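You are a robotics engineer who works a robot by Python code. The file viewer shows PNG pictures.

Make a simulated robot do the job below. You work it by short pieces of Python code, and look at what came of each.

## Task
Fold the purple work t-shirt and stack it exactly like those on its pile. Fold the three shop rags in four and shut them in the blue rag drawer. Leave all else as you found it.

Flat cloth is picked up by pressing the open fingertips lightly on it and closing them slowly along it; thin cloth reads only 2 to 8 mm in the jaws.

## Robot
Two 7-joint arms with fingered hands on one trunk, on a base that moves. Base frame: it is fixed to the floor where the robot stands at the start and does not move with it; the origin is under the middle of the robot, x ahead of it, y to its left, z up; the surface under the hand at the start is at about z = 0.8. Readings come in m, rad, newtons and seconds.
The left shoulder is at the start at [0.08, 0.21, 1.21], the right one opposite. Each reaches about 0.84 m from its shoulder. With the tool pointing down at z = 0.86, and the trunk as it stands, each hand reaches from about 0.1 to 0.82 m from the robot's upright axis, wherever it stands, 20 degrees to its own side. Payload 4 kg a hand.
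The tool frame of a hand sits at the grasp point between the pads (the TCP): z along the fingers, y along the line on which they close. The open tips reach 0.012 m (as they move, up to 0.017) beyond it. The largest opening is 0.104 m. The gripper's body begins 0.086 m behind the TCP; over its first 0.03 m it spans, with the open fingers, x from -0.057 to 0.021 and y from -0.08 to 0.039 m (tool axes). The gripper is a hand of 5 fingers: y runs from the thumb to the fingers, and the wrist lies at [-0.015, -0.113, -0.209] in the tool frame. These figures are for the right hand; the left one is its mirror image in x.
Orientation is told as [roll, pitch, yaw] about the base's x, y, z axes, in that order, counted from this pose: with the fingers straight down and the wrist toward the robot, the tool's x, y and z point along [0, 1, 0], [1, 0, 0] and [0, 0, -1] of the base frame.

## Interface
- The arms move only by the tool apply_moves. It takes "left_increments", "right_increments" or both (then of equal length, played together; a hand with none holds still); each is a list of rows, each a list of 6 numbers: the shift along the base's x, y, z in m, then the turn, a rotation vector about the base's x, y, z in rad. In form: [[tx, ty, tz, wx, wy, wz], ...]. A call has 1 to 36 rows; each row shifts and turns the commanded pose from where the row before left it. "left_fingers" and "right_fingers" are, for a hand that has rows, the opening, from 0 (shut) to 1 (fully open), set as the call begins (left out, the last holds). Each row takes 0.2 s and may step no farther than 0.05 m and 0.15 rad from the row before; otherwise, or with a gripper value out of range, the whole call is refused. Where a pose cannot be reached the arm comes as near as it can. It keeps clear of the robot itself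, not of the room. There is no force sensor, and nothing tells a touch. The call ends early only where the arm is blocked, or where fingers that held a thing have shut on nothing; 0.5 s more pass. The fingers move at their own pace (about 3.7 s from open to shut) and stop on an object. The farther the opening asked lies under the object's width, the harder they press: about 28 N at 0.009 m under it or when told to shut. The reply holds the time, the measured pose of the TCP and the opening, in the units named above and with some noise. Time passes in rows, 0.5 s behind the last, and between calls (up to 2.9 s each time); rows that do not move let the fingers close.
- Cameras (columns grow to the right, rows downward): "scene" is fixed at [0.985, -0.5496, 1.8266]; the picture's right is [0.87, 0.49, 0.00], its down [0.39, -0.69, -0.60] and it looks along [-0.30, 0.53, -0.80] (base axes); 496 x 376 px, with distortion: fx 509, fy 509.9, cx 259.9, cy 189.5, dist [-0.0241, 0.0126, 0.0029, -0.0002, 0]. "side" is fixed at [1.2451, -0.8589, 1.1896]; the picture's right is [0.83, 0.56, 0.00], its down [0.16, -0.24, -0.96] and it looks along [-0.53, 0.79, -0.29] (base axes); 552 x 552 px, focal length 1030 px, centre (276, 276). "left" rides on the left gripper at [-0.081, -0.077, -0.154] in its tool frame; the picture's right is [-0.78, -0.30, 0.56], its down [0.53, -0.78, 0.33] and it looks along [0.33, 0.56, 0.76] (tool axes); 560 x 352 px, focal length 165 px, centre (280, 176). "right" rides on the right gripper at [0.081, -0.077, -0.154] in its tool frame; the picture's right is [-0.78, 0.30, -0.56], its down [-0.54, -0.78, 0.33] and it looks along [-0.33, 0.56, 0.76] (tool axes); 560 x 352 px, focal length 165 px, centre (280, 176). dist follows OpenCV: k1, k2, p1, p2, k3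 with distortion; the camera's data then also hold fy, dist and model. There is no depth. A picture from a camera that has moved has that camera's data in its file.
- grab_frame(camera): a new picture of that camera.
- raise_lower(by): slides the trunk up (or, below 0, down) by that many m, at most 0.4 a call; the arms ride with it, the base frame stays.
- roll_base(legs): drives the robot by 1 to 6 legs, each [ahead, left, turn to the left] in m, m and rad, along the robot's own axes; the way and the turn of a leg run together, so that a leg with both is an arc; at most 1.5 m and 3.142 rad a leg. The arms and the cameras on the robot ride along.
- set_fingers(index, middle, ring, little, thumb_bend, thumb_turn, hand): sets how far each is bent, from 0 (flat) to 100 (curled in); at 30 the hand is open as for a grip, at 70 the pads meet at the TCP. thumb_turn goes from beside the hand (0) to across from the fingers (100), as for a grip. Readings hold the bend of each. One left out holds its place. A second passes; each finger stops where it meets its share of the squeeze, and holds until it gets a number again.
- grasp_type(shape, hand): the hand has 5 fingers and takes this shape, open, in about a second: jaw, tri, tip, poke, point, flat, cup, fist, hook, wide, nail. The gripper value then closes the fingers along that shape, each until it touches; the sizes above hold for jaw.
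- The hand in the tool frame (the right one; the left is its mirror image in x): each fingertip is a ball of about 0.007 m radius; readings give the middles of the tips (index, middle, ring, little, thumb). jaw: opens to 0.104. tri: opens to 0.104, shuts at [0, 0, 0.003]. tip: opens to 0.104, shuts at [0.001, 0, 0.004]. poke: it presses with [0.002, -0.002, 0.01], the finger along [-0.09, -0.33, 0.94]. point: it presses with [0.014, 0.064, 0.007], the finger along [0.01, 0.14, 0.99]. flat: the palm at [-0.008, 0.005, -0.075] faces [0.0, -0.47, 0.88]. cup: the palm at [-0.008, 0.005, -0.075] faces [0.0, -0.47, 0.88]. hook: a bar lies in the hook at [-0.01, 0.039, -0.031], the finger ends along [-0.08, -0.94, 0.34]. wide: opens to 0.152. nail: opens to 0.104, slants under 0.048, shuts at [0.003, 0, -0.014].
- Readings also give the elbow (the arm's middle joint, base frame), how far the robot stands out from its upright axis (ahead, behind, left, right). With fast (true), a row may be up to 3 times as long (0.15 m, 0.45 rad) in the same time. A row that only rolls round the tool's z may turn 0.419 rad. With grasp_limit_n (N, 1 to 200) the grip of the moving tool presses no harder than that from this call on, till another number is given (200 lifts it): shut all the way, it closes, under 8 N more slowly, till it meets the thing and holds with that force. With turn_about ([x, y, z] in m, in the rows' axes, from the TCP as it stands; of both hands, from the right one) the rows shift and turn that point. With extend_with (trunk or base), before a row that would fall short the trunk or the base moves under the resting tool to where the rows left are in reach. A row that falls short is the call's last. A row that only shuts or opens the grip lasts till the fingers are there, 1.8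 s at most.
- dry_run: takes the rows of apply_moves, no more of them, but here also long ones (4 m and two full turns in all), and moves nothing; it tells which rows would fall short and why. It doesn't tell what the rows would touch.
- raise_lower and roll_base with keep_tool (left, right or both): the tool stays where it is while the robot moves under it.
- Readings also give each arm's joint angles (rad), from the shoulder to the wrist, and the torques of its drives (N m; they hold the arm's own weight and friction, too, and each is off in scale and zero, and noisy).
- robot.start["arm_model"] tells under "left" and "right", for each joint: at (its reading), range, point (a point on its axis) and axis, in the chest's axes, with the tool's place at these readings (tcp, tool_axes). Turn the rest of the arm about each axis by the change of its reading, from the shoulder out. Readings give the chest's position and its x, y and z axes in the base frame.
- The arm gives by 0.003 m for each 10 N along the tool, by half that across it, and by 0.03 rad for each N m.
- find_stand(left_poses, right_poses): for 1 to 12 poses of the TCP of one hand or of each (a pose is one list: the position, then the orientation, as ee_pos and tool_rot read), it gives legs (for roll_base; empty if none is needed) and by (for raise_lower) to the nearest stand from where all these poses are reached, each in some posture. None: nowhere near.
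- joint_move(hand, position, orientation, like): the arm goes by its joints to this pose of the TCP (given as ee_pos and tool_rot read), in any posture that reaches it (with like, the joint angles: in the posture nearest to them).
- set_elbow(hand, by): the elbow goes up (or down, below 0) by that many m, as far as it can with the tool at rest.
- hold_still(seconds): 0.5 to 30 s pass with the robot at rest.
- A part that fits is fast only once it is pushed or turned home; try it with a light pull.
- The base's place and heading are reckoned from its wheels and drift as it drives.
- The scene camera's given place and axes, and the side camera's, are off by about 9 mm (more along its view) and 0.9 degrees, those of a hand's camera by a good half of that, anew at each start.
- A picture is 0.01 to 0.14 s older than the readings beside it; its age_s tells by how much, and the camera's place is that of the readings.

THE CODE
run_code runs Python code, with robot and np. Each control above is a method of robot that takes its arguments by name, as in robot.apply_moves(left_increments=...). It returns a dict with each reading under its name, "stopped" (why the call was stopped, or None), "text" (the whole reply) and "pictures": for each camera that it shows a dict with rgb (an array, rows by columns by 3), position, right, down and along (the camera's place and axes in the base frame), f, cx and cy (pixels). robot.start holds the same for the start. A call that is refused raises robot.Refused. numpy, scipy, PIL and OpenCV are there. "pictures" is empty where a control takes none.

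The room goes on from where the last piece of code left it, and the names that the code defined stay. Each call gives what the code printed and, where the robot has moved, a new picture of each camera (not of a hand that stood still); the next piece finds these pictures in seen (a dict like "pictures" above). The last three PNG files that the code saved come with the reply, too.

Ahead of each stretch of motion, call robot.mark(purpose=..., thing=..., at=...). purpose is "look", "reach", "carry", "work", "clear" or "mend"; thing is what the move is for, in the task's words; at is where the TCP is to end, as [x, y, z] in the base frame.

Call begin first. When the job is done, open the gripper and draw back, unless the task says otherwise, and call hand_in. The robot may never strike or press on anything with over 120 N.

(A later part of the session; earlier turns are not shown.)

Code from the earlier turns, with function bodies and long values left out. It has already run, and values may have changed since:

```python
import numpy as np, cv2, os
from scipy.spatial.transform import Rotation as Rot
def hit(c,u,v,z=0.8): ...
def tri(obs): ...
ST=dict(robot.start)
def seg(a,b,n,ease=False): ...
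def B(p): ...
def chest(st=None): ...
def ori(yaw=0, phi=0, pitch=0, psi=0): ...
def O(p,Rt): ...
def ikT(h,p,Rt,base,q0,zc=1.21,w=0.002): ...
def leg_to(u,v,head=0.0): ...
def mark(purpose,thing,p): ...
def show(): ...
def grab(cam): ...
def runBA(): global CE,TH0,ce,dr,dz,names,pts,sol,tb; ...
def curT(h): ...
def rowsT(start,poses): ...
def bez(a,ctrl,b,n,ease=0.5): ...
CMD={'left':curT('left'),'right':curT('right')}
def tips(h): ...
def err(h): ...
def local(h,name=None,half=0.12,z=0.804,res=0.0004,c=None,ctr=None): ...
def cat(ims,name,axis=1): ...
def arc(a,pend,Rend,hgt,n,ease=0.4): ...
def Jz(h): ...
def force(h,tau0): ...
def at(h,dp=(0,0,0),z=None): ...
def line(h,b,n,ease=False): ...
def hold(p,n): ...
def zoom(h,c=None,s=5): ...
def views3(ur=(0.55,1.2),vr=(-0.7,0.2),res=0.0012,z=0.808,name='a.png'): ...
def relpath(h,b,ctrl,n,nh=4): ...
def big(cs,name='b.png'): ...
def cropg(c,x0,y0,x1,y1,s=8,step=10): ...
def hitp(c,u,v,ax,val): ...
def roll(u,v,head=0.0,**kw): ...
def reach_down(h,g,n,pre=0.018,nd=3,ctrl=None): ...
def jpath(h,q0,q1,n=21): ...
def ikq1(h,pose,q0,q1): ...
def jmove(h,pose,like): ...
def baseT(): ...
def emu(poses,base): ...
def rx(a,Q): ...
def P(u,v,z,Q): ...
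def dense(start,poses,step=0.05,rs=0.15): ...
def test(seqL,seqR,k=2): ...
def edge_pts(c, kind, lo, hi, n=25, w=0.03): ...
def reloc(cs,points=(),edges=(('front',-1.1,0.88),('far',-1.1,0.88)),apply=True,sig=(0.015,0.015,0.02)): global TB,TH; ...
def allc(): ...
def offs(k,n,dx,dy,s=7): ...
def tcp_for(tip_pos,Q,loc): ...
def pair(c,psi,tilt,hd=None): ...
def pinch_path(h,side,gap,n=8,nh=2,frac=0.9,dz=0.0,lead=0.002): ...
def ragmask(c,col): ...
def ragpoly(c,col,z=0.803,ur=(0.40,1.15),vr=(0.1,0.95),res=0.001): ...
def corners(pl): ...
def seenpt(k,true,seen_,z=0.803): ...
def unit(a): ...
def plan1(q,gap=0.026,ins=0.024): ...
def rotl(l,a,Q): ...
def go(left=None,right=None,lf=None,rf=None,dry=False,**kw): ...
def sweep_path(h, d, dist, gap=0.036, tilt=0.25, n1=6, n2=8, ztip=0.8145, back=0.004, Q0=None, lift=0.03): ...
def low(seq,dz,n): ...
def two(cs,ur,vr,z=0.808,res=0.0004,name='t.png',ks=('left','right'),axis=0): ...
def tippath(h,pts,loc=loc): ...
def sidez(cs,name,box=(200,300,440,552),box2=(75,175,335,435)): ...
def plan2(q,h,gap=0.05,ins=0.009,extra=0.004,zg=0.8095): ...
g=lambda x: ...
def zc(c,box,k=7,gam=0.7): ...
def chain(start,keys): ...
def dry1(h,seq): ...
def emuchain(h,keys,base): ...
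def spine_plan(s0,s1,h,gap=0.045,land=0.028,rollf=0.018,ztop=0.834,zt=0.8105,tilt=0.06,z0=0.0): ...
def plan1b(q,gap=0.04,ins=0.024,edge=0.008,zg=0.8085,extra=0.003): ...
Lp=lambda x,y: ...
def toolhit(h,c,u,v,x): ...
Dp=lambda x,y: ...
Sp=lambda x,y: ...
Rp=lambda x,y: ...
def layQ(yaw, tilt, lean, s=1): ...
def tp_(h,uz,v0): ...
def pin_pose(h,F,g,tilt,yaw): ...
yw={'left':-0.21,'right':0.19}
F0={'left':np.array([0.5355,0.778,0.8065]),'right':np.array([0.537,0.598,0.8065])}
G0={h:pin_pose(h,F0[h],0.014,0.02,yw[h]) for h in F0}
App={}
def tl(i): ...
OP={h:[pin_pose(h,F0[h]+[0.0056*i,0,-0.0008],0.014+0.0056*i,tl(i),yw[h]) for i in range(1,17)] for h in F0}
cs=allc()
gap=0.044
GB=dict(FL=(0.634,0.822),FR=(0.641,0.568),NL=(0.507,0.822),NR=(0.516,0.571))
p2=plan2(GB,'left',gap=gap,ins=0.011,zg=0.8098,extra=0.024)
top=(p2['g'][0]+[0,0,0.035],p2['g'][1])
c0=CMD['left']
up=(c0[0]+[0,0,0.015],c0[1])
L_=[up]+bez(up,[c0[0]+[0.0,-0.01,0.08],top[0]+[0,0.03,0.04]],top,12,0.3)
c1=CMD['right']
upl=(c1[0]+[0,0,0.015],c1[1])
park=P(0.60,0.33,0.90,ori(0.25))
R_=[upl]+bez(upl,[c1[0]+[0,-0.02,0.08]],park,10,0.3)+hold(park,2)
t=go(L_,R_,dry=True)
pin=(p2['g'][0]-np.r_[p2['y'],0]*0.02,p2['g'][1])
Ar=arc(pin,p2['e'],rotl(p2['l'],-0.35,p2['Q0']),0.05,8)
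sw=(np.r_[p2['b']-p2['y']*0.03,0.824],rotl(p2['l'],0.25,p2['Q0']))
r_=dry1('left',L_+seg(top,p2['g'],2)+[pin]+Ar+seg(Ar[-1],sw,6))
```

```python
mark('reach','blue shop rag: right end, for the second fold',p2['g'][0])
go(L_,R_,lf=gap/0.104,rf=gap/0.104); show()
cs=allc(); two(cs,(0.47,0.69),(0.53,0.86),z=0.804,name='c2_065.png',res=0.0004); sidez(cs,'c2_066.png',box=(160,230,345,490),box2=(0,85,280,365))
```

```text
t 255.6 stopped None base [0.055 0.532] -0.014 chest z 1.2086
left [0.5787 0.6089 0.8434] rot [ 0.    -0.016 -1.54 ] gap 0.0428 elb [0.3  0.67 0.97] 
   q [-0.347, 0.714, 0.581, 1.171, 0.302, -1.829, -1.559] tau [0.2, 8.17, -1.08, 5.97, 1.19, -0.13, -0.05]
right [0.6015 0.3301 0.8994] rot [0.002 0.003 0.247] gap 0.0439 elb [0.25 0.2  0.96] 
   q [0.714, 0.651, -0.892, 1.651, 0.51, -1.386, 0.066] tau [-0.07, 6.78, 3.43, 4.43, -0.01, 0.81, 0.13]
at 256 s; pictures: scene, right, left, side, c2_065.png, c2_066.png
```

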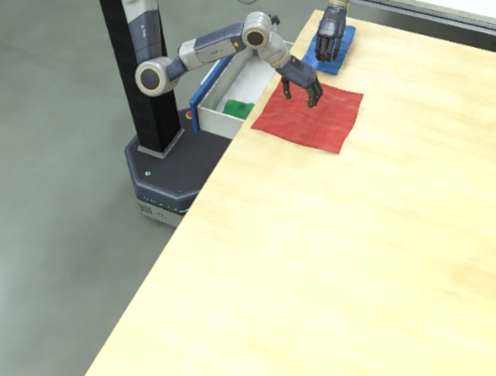

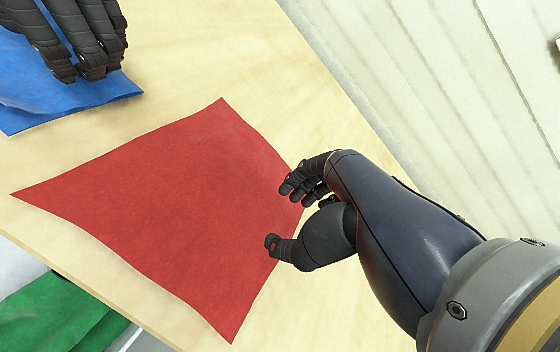

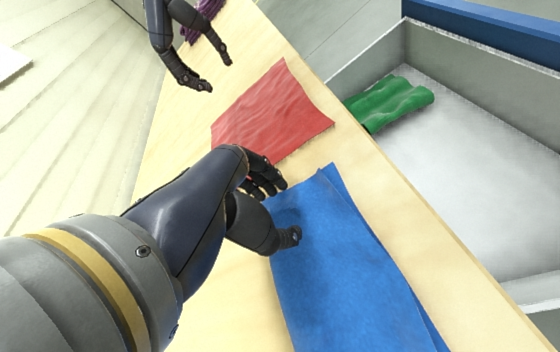

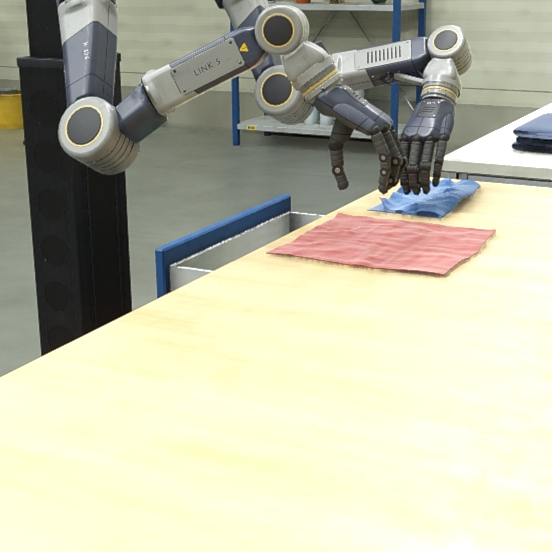

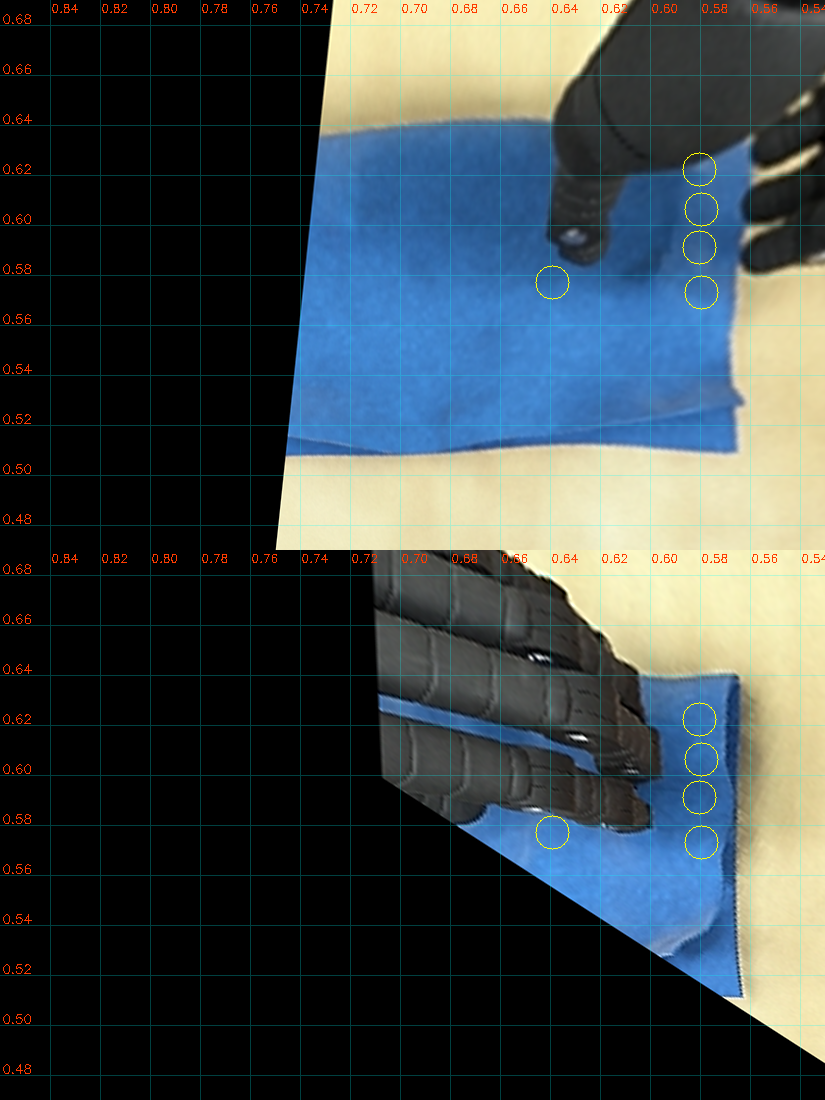

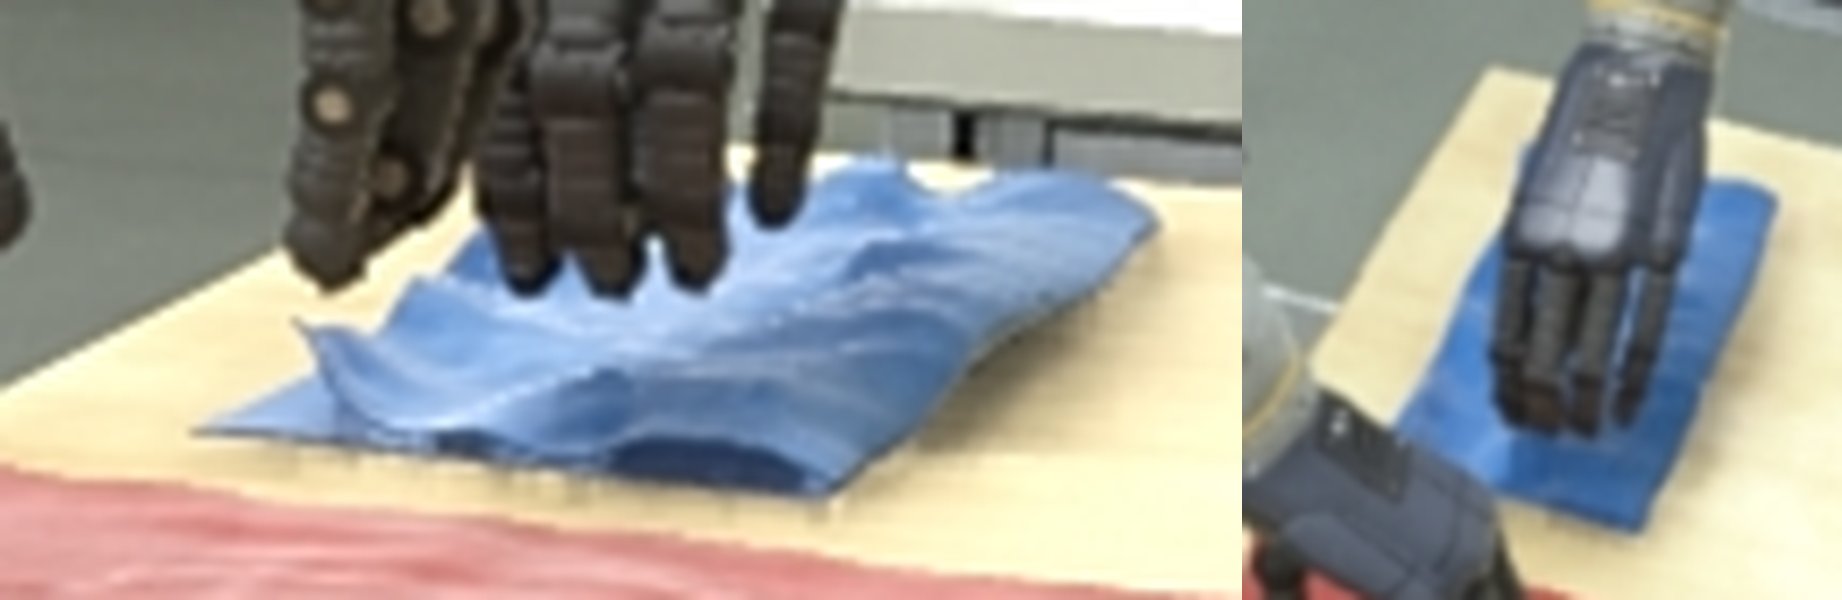

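```python
GB=dict(FL=(0.627,0.820),FR=(0.634,0.564),NL=(0.500,0.820),NR=(0.509,0.566))
p2=plan2(GB,'left',gap=gap,ins=0.012,zg=0.8098,extra=0.024)
tau0=np.array(ST['left_joint torques'])
mid=(p2['g'][0]+[0,0,0.012],p2['g'][1])
go(line('left',mid,2)+seg(mid,p2['g'],2),None)
print(force('left',tau0),err('left')); print(tips('left').round(4))
go(pinch_path('left',-1,gap,n=8,nh=2,frac=0.8),None,lf=0)
print(np.round(ST['left_fingertips'],4),tips('left')[[0,4]].round(4))
cs=allc(); cat([zc(cs['left'],(150,310,200,380),5),zc(cs['right'],(10,143,0,160),6)],'c2_067.png'); sidez(cs,'c2_068.png',box=(160,230,345,490),box2=(0,85,280,365))
```

```text
(array([-2.6,  1.8, 10.1]), 7.9) (array([ 1.8, -0.3,  3.8]), array([-0.004, -0.004,  0.001]))
[[0.5671 0.5774 0.8097]
 [0.5836 0.5771 0.8107]
 [0.5997 0.5761 0.8138]
 [0.6156 0.577  0.8259]
 [0.5716 0.6363 0.8099]]
[[-0.0074  0.0028  0.0045]
 [ 0.0088  0.0051  0.0045]
 [ 0.0275  0.0007  0.0003]
 [ 0.0429  0.0015 -0.0116]
 [ 0.0007 -0.0103  0.0036]] [[0.5657 0.6196 0.8093]
 [0.5734 0.633  0.81  ]]
at 259 s; pictures: scene, left, side, c2_067.png, c2_068.png
```

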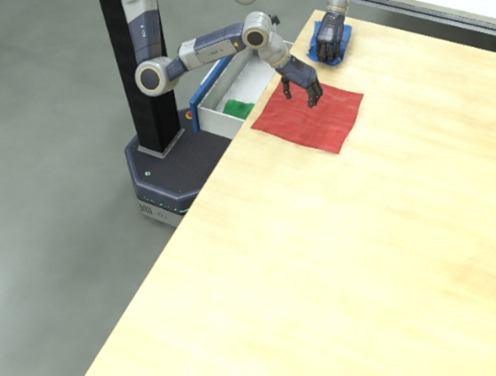

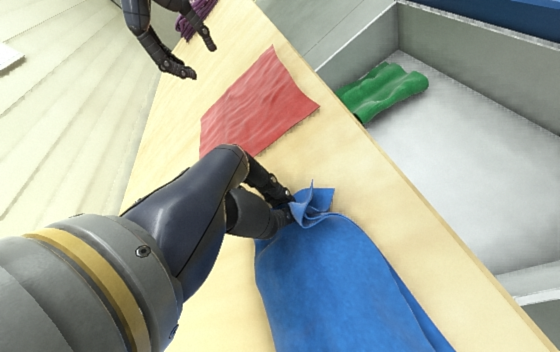

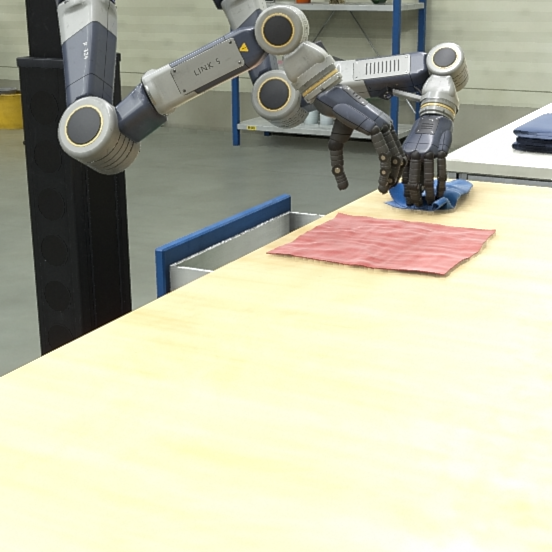

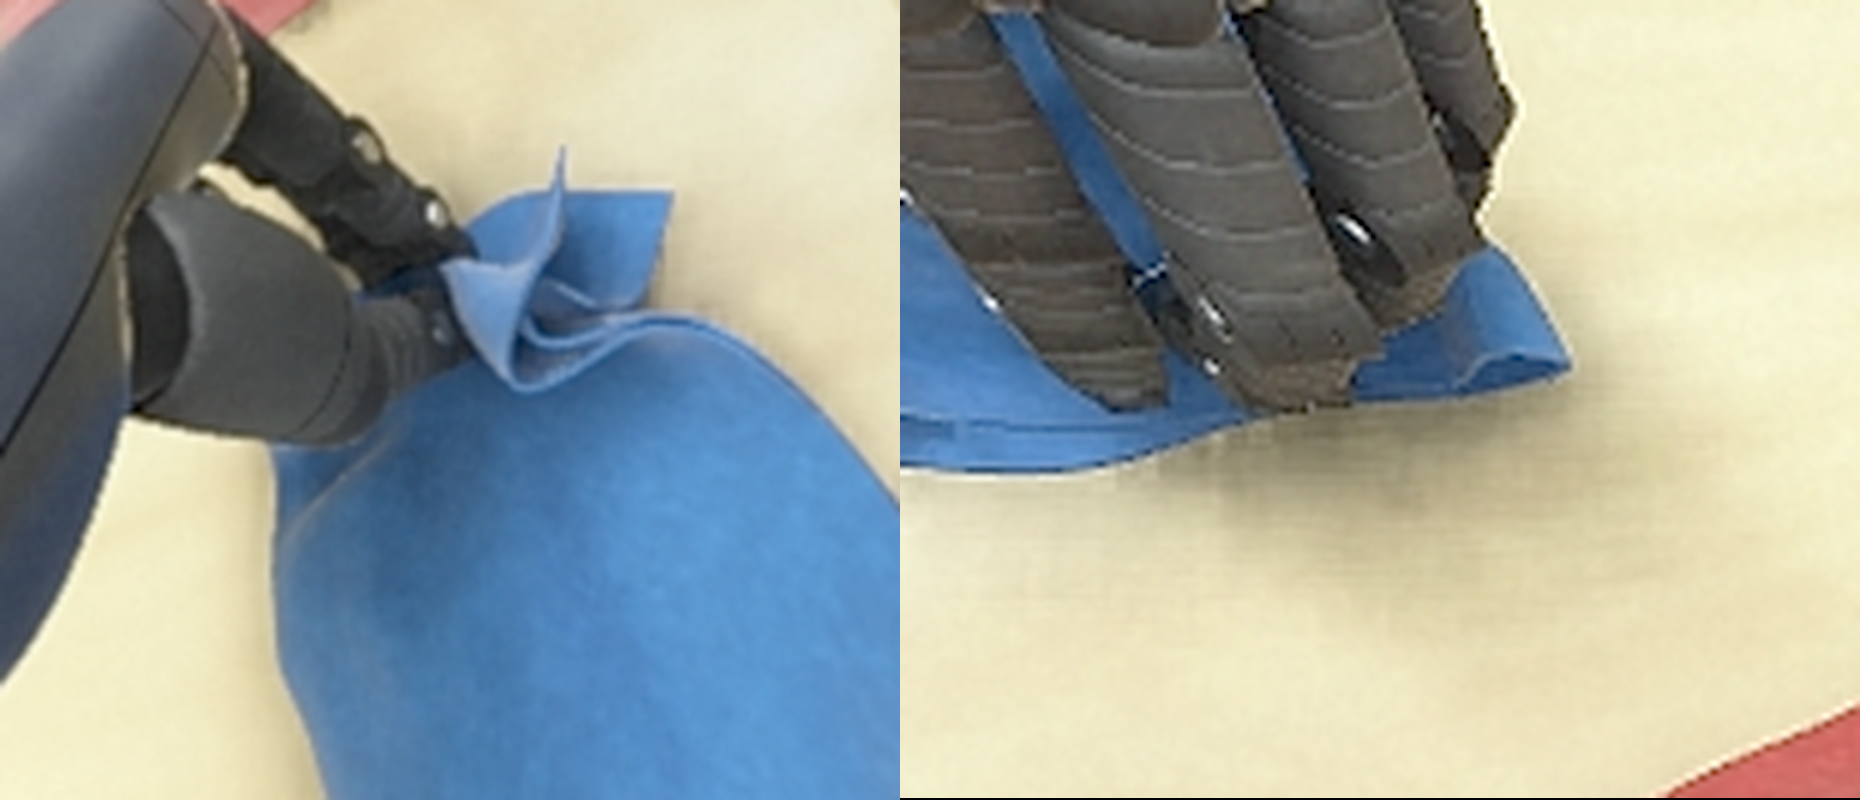

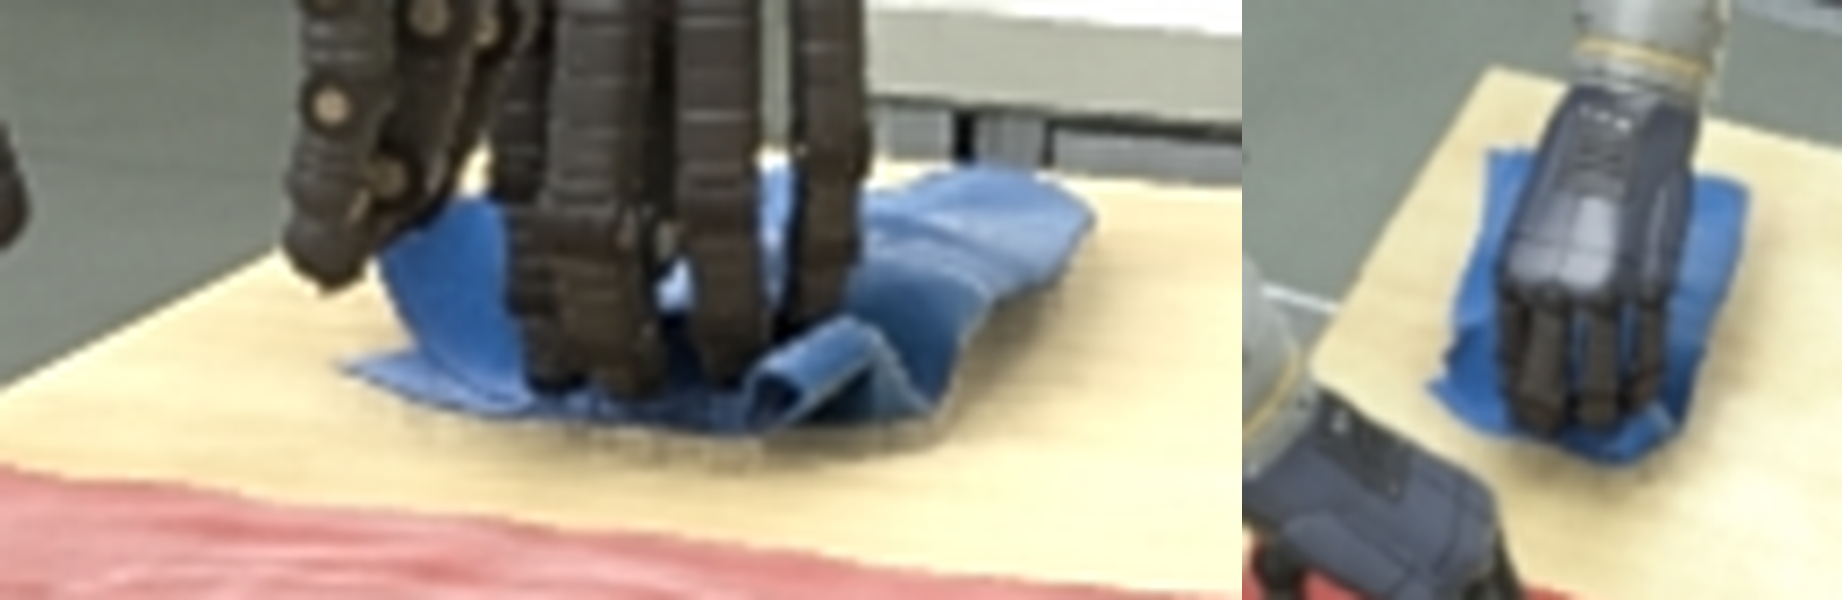

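```python
two(cs,(0.45,0.67),(0.58,0.86),z=0.804,name='c2_069.png',res=0.0004,ks=('left','scene'),axis=1)
print(corners(ragpoly(cs['scene'],'blue',z=0.805,ur=(0.46,0.9))))
```

```text
{'FL': array([0.505, 0.809]), 'FR': array([0.562, 0.608]), 'NL': array([0.488, 0.805]), 'NR': array([0.529, 0.613])}
at 259 s; pictures: c2_069.png
```

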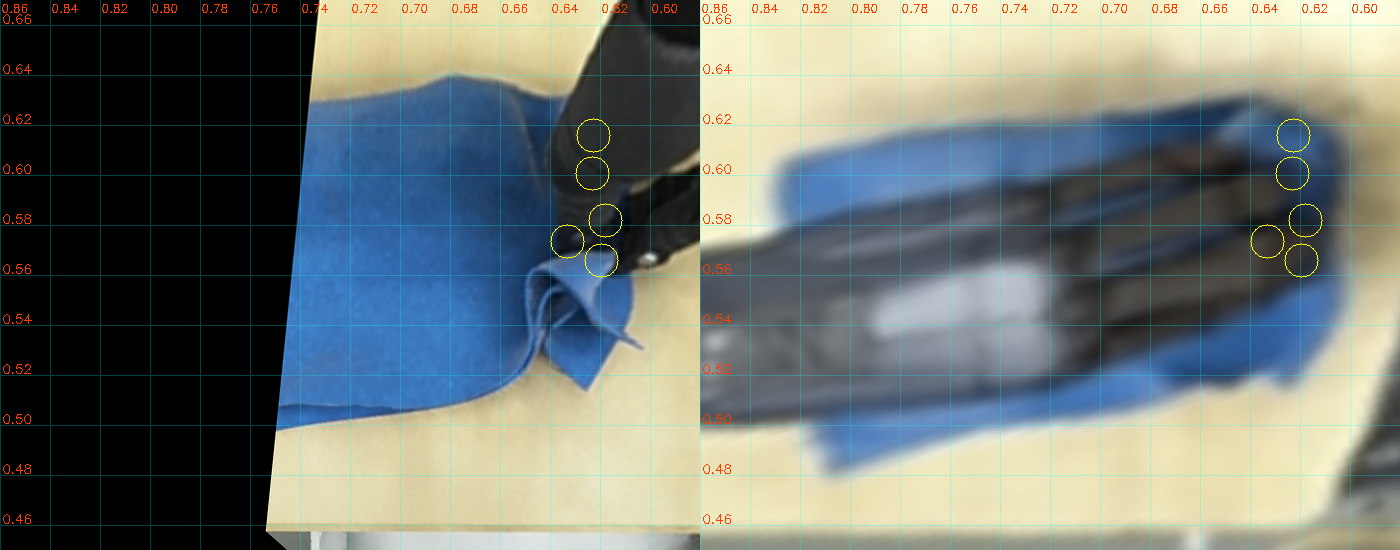

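```python
y2=unit(np.array([0.135,-0.99])); l2=np.array([-y2[1],y2[0]]); Q02=ori(np.arctan2(y2[1],y2[0])); b2=np.array([0.545,0.817])
e2=np.r_[b2+0.055*y2+[0.002,0],0.826]
Ar=arc(CMD['left'],e2,rotl(l2,-0.35,Q02),0.055,12); print(e2,dry1('left',Ar))
mark('work','blue shop rag: second fold',e2)
go(Ar,None); show(); print(np.round(ST['left_fingertips'],4),tips('left')[[0,4]].round(4))
cs=allc(); two(cs,(0.45,0.67),(0.62,0.88),z=0.804,name='c2_070.png',res=0.0004,ks=('left','scene'),axis=1); sidez(cs,'c2_071.png',box=(160,230,345,490),box2=(0,85,280,365))
```

```text
[0.55443123 0.76250434 0.826     ] every row is in reach
t 262.3 stopped None base [0.055 0.532] -0.014 chest z 1.2092
left [0.5562 0.7632 0.8251] rot [-0.002 -0.349 -1.432] gap 0.0 elb [0.3  0.77 0.96] 
   q [0.211, 0.649, 0.497, 1.002, 0.654, -1.972, -1.827] tau [-0.33, 7.46, -0.11, 6.08, 1.39, -0.41, 0.05]
right [0.6016 0.3306 0.8995] rot [0.002 0.003 0.247] gap 0.0439 elb [0.25 0.2  0.96] 
   q [0.714, 0.649, -0.894, 1.649, 0.51, -1.384, 0.065] tau [0.11, 6.56, 3.3, 4.34, -0.05, 0.91, 0.1]
[[-0.0068  0.0017  0.0041]
 [ 0.0141  0.0041  0.0048]
 [ 0.0266 -0.0002 -0.0001]
 [ 0.0429  0.0015 -0.0116]
 [ 0.0029 -0.0062  0.0035]] [[0.5499 0.7593 0.8218]
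 [0.5585 0.7682 0.8197]]
at 262 s; pictures: scene, left, side, c2_070.png, c2_071.png
```

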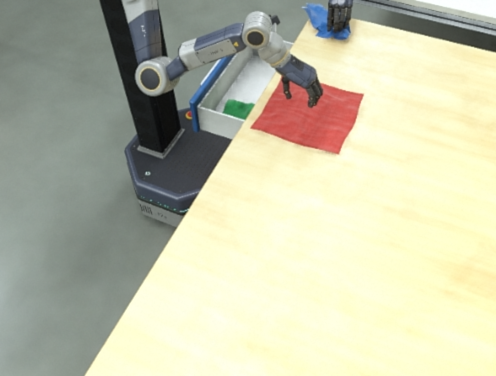

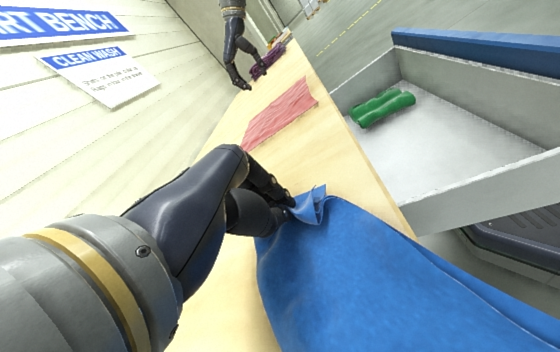

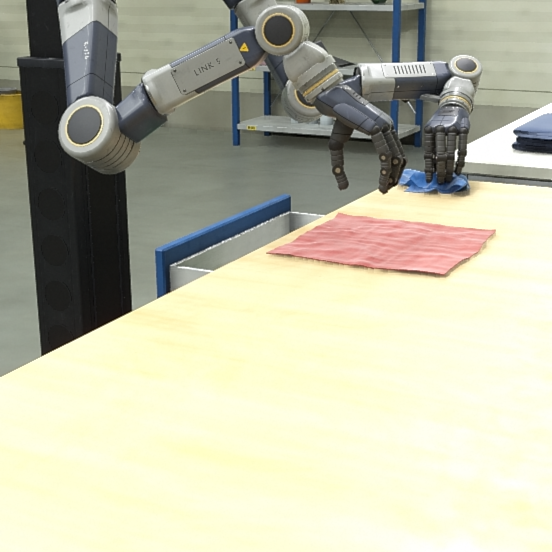

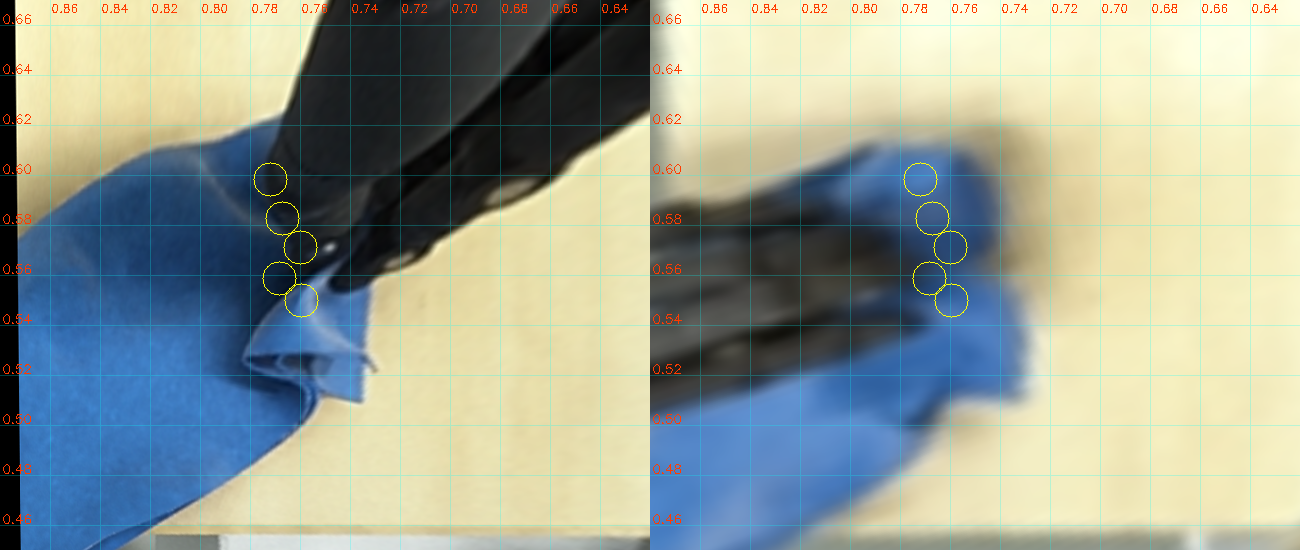

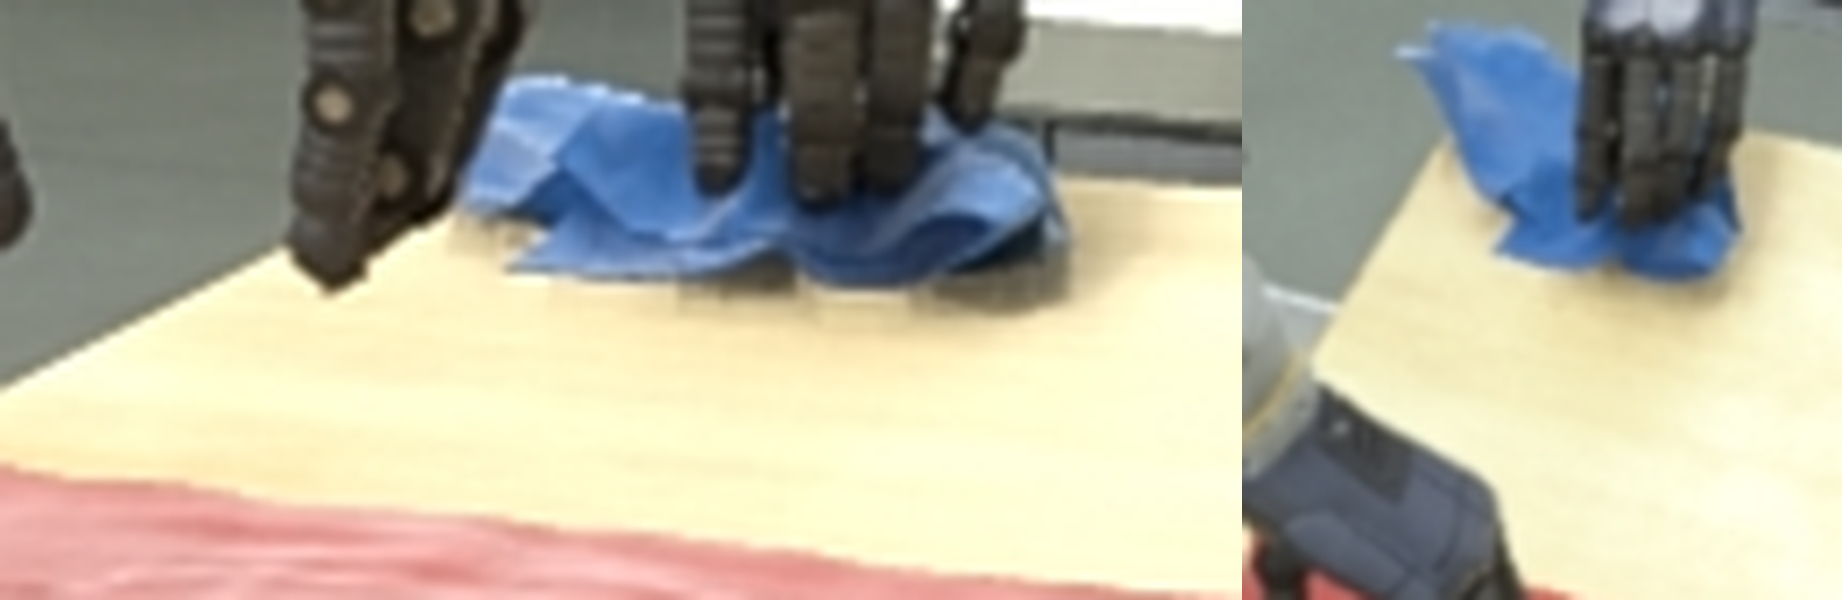

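```python
c0=CMD['left']
def Lq(tilt,yaw=-np.pi/2,lean=0.0):
    Q0=ori(yaw); yy=Q0[:2,1]; return Rot.from_euler('y',-lean).as_matrix()@rotl(np.array([-yy[1],yy[0]]),tilt,Q0)
for z,u,t_,y_ in((0.92,0.53,-0.35,-1.45),(0.97,0.53,-0.35,-1.45),(1.0,0.50,-0.2,-1.45),(1.0,0.52,-0.35,-1.2)):
    tg=P(u,0.58,z,Lq(t_,y_)); print(z,u,t_,y_,dry1('left',bez(c0,[[0.56,0.62,0.85]],tg,12,0.4))[:150])
for t_ in(-0.2,-0.35,-0.5):
    ks=[(P(0.53,0.58,0.92,Lq(-0.3,-1.45)),5),(P(0.365,0.54,0.87,Lq(t_)),6),(P(0.365,0.54,0.83,Lq(t_)),2),(P(0.365,0.62,0.76,Lq(t_)),4),(P(0.365,0.62,0.70,Lq(t_/2)),4),(P(0.365,0.55,0.66,Lq(0)),4)]
    print(t_,dry1('left',chain(c0,ks))[:200])
```

```text
0.92 0.53 -0.35 -1.45 every row is in reach
0.97 0.53 -0.35 -1.45 every row is in reach
1.0 0.5 -0.2 -1.45 every row is in reach
1.0 0.52 -0.35 -1.2 every row is in reach
-0.2 every row is in reach
-0.35 every row is in reach
-0.5 every row is in reach
at 262 s; pictures: scene, side
```

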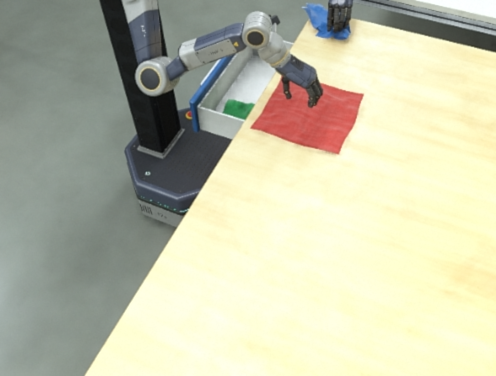

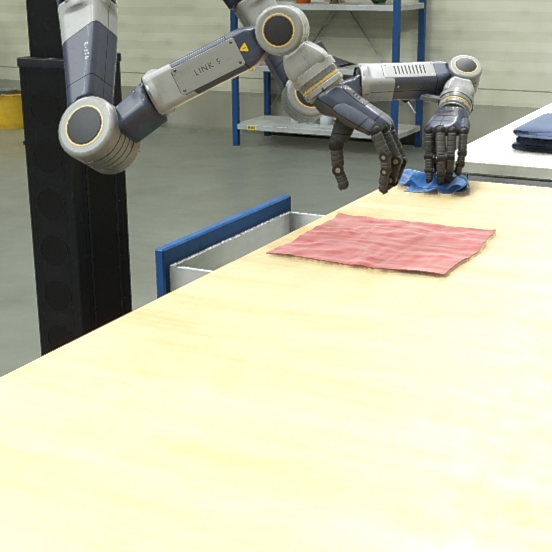

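```python
tg=P(0.56,0.60,0.94,Lq(-0.35,-1.5))
L_=bez(c0,[[0.565,0.63,0.86]],tg,11,0.4); print(dry1('left',L_))
mark('mend','blue shop rag: draw it back over the table',tg[0])
go(L_,None); show(); print(np.round(ST['left_fingertips'],4))
cs=allc(); cat([zc(cs['left'],(130,352,160,460),3),zc(cs['right'],(0,133,0,200),5)],'c2_072.png'); sidez(cs,'c2_073.png',box=(90,230,345,490),box2=(0,85,280,365))
```

```text
every row is in reach
t 265.8 stopped None base [0.055 0.532] -0.014 chest z 1.2092
left [0.5614 0.6012 0.9393] rot [ 0.    -0.354 -1.5  ] gap 0.0 elb [0.3  0.7  0.96] 
   q [-0.187, 0.675, 0.459, 1.361, 0.785, -1.955, -1.335] tau [0.56, 7.98, -0.6, 5.13, 1.37, 0.47, -0.08]
right [0.6016 0.3303 0.8994] rot [0.002 0.003 0.247] gap 0.0439 elb [0.25 0.2  0.96] 
   q [0.714, 0.649, -0.894, 1.649, 0.51, -1.384, 0.065] tau [-0.03, 6.47, 3.26, 4.35, -0.03, 0.91, 0.1]
[[-0.0068  0.0017  0.0041]
 [ 0.0141  0.0041  0.0048]
 [ 0.0266 -0.0002 -0.0001]
 [ 0.0429  0.0015 -0.0116]
 [ 0.0029 -0.0062  0.0035]]
at 266 s; pictures: scene, left, side, c2_072.png, c2_073.png
```

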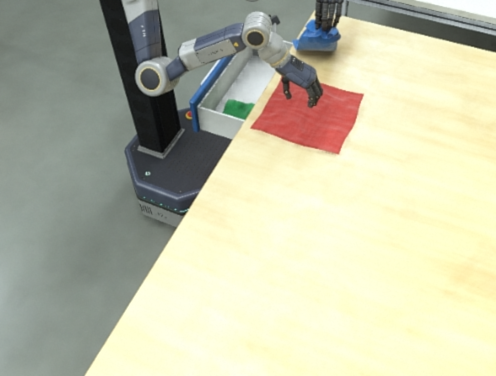

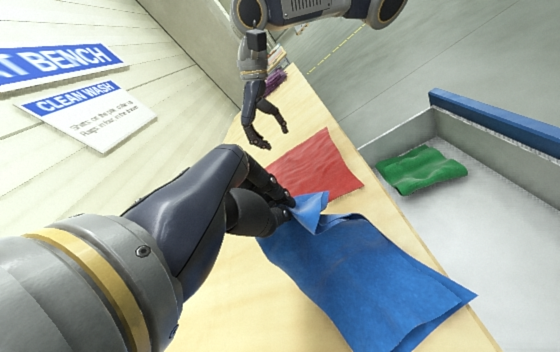

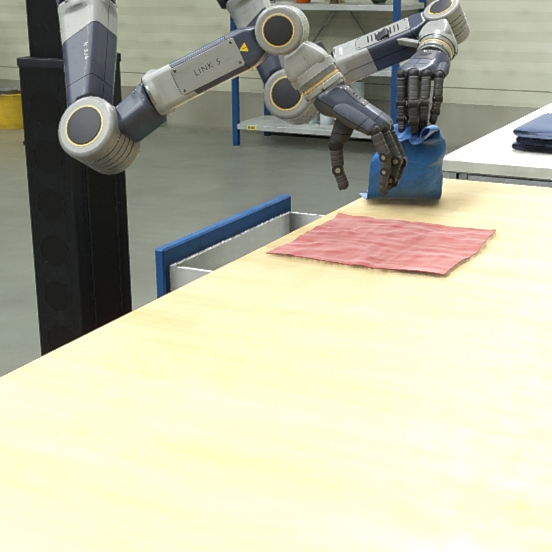

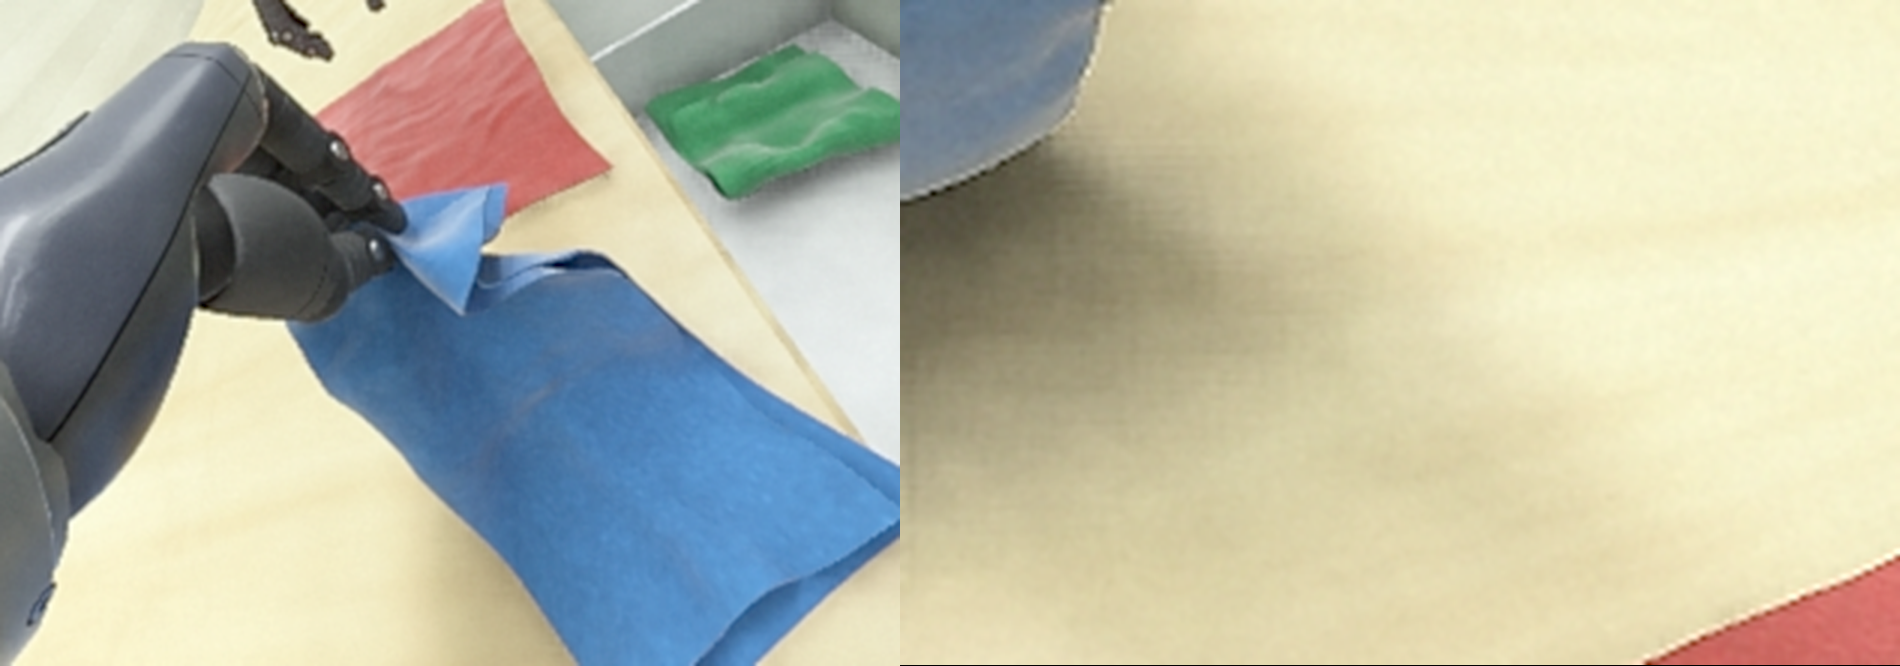

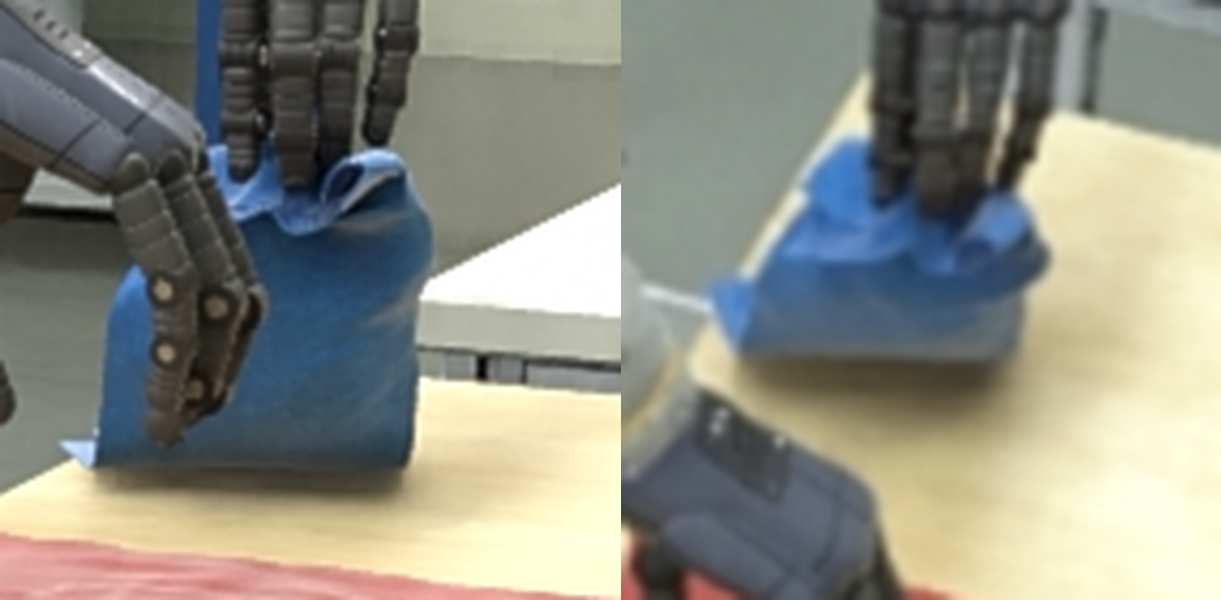

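```python
two(cs,(0.42,0.66),(0.54,0.80),z=0.803,name='c2_074.png',res=0.0004,ks=('left','scene'),axis=1)
for z in(0.803,0.81,0.82): print(z,[hit(cs['left'],u,v,z).round(3) for u,v in((477,295),(462,303),(410,352),(345,352),(330,310),(360,215))])
Dp=lambda x,y:(cs['side'],345+x/(600/140),90+y/(600/140)); Sp=lambda x,y:(cs['scene'],280+(x-621)/(600/85),y/(600/85))
print(tri([Dp(60,445),Sp(706,295)]),tri([Dp(97,468),Sp(742,355)]),tri([Dp(408,465),Sp(1018,355)]))
```

```text
0.803 [array([0.446, 0.68 , 0.803]), array([0.46 , 0.684, 0.803]), array([0.522, 0.712, 0.803]), array([0.588, 0.708, 0.803]), array([0.595, 0.67 , 0.803]), array([0.508, 0.561, 0.803])]
0.81 [array([0.447, 0.681, 0.81 ]), array([0.461, 0.685, 0.81 ]), array([0.521, 0.712, 0.81 ]), array([0.584, 0.708, 0.81 ]), array([0.592, 0.671, 0.81 ]), array([0.507, 0.565, 0.81 ])]
0.82 [array([0.448, 0.683, 0.82 ]), array([0.461, 0.686, 0.82 ]), array([0.519, 0.712, 0.82 ]), array([0.58 , 0.709, 0.82 ]), array([0.587, 0.673, 0.82 ]), array([0.506, 0.571, 0.82 ])]
(array([0.44770012, 0.67155374, 0.80269626]), [array([ 0.4, -0. ]), array([-0.2,  0. ])]) (array([0.47948534, 0.63489155, 0.80340278]), [array([ 0.4, -0. ]), array([-0.2,  0. ])]) (array([0.59646336, 0.67820091, 0.80708325]), [array([ 1.2, -0.2]), array([-0.6,  0.1])])
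at 266 s; pictures: c2_074.png
```

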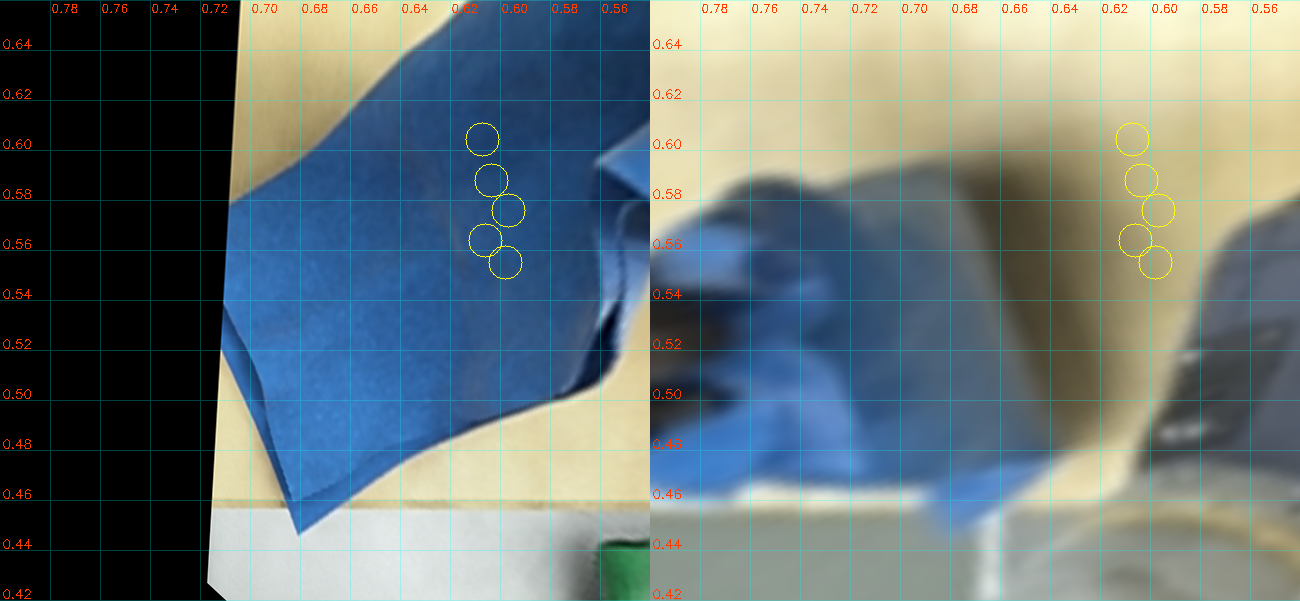

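```python
c0=CMD['left']
for y_,t_ in((-1.85,-0.35),(-1.85,-0.25),(-1.75,-0.3)):
    tg=P(0.364,0.50,0.85,Lq(t_,y_,0.05))
    L_=bez(c0,[[0.40,0.60,0.96],[0.364,0.53,0.94]],tg,14,0.4)
    ks=[(P(0.364,0.56,0.79,Lq(t_,y_,0.05)),3),(P(0.364,0.59,0.72,Lq(t_/2,y_,0.05)),3),(P(0.364,0.555,0.66,Lq(0,y_,0.0)),3)]
    print(y_,t_,dry1('left',L_+chain(tg,ks))[:250])
```

```text
-1.85 -0.35 every row is in reach
-1.85 -0.25 every row is in reach
-1.75 -0.3 every row is in reach
at 266 s; pictures: scene, side
```

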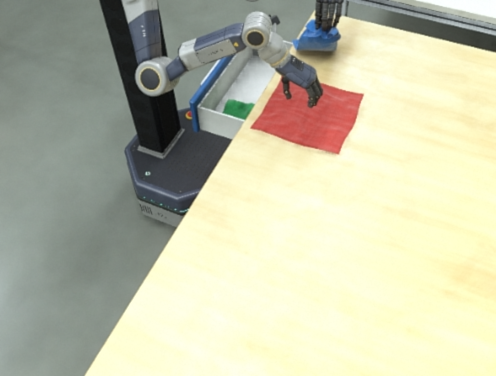

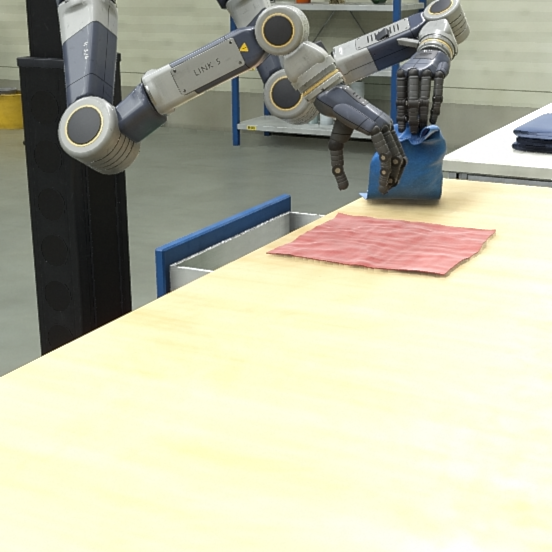

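```python
tg=P(0.368,0.50,0.87,Lq(-0.35,-1.85,0.05))
L_=bez(c0,[[0.41,0.60,0.97],[0.368,0.54,0.95]],tg,15,0.5); print(dry1('left',L_))
mark('carry','blue shop rag, into the blue rag drawer',tg[0])
go(L_,None); show(); print(np.round(ST['left_fingertips'],4))
cs=allc(); big(cs,'c2_075.png'); sidez(cs,'c2_076.png',box=(130,290,190,350),box2=(20,140,190,300))
```

```text
every row is in reach
t 269.3 stopped None base [0.055 0.532] -0.014 chest z 1.2089
left [0.3692 0.501  0.8684] rot [ 0.045 -0.337 -1.863] gap 0.0 elb [0.16 0.74 0.91] 
   q [-0.087, 0.138, -0.162, 1.782, 1.03, -1.74, -1.321] tau [0.28, 2.96, 0.68, 6.35, 1.52, 0.41, -0.01]
right [0.6017 0.3301 0.8993] rot [0.002 0.003 0.247] gap 0.0439 elb [0.25 0.2  0.96] 
   q [0.712, 0.651, -0.892, 1.648, 0.51, -1.384, 0.066] tau [0.07, 6.36, 3.25, 4.46, -0.03, 0.9, 0.08]
[[-0.0069  0.0002  0.0045]
 [ 0.0137  0.0048  0.0057]
 [ 0.0266 -0.0002 -0.0001]
 [ 0.0429  0.0015 -0.0116]
 [ 0.0041 -0.0057  0.0033]]
at 270 s; pictures: scene, left, side, c2_075.png, c2_076.png
```

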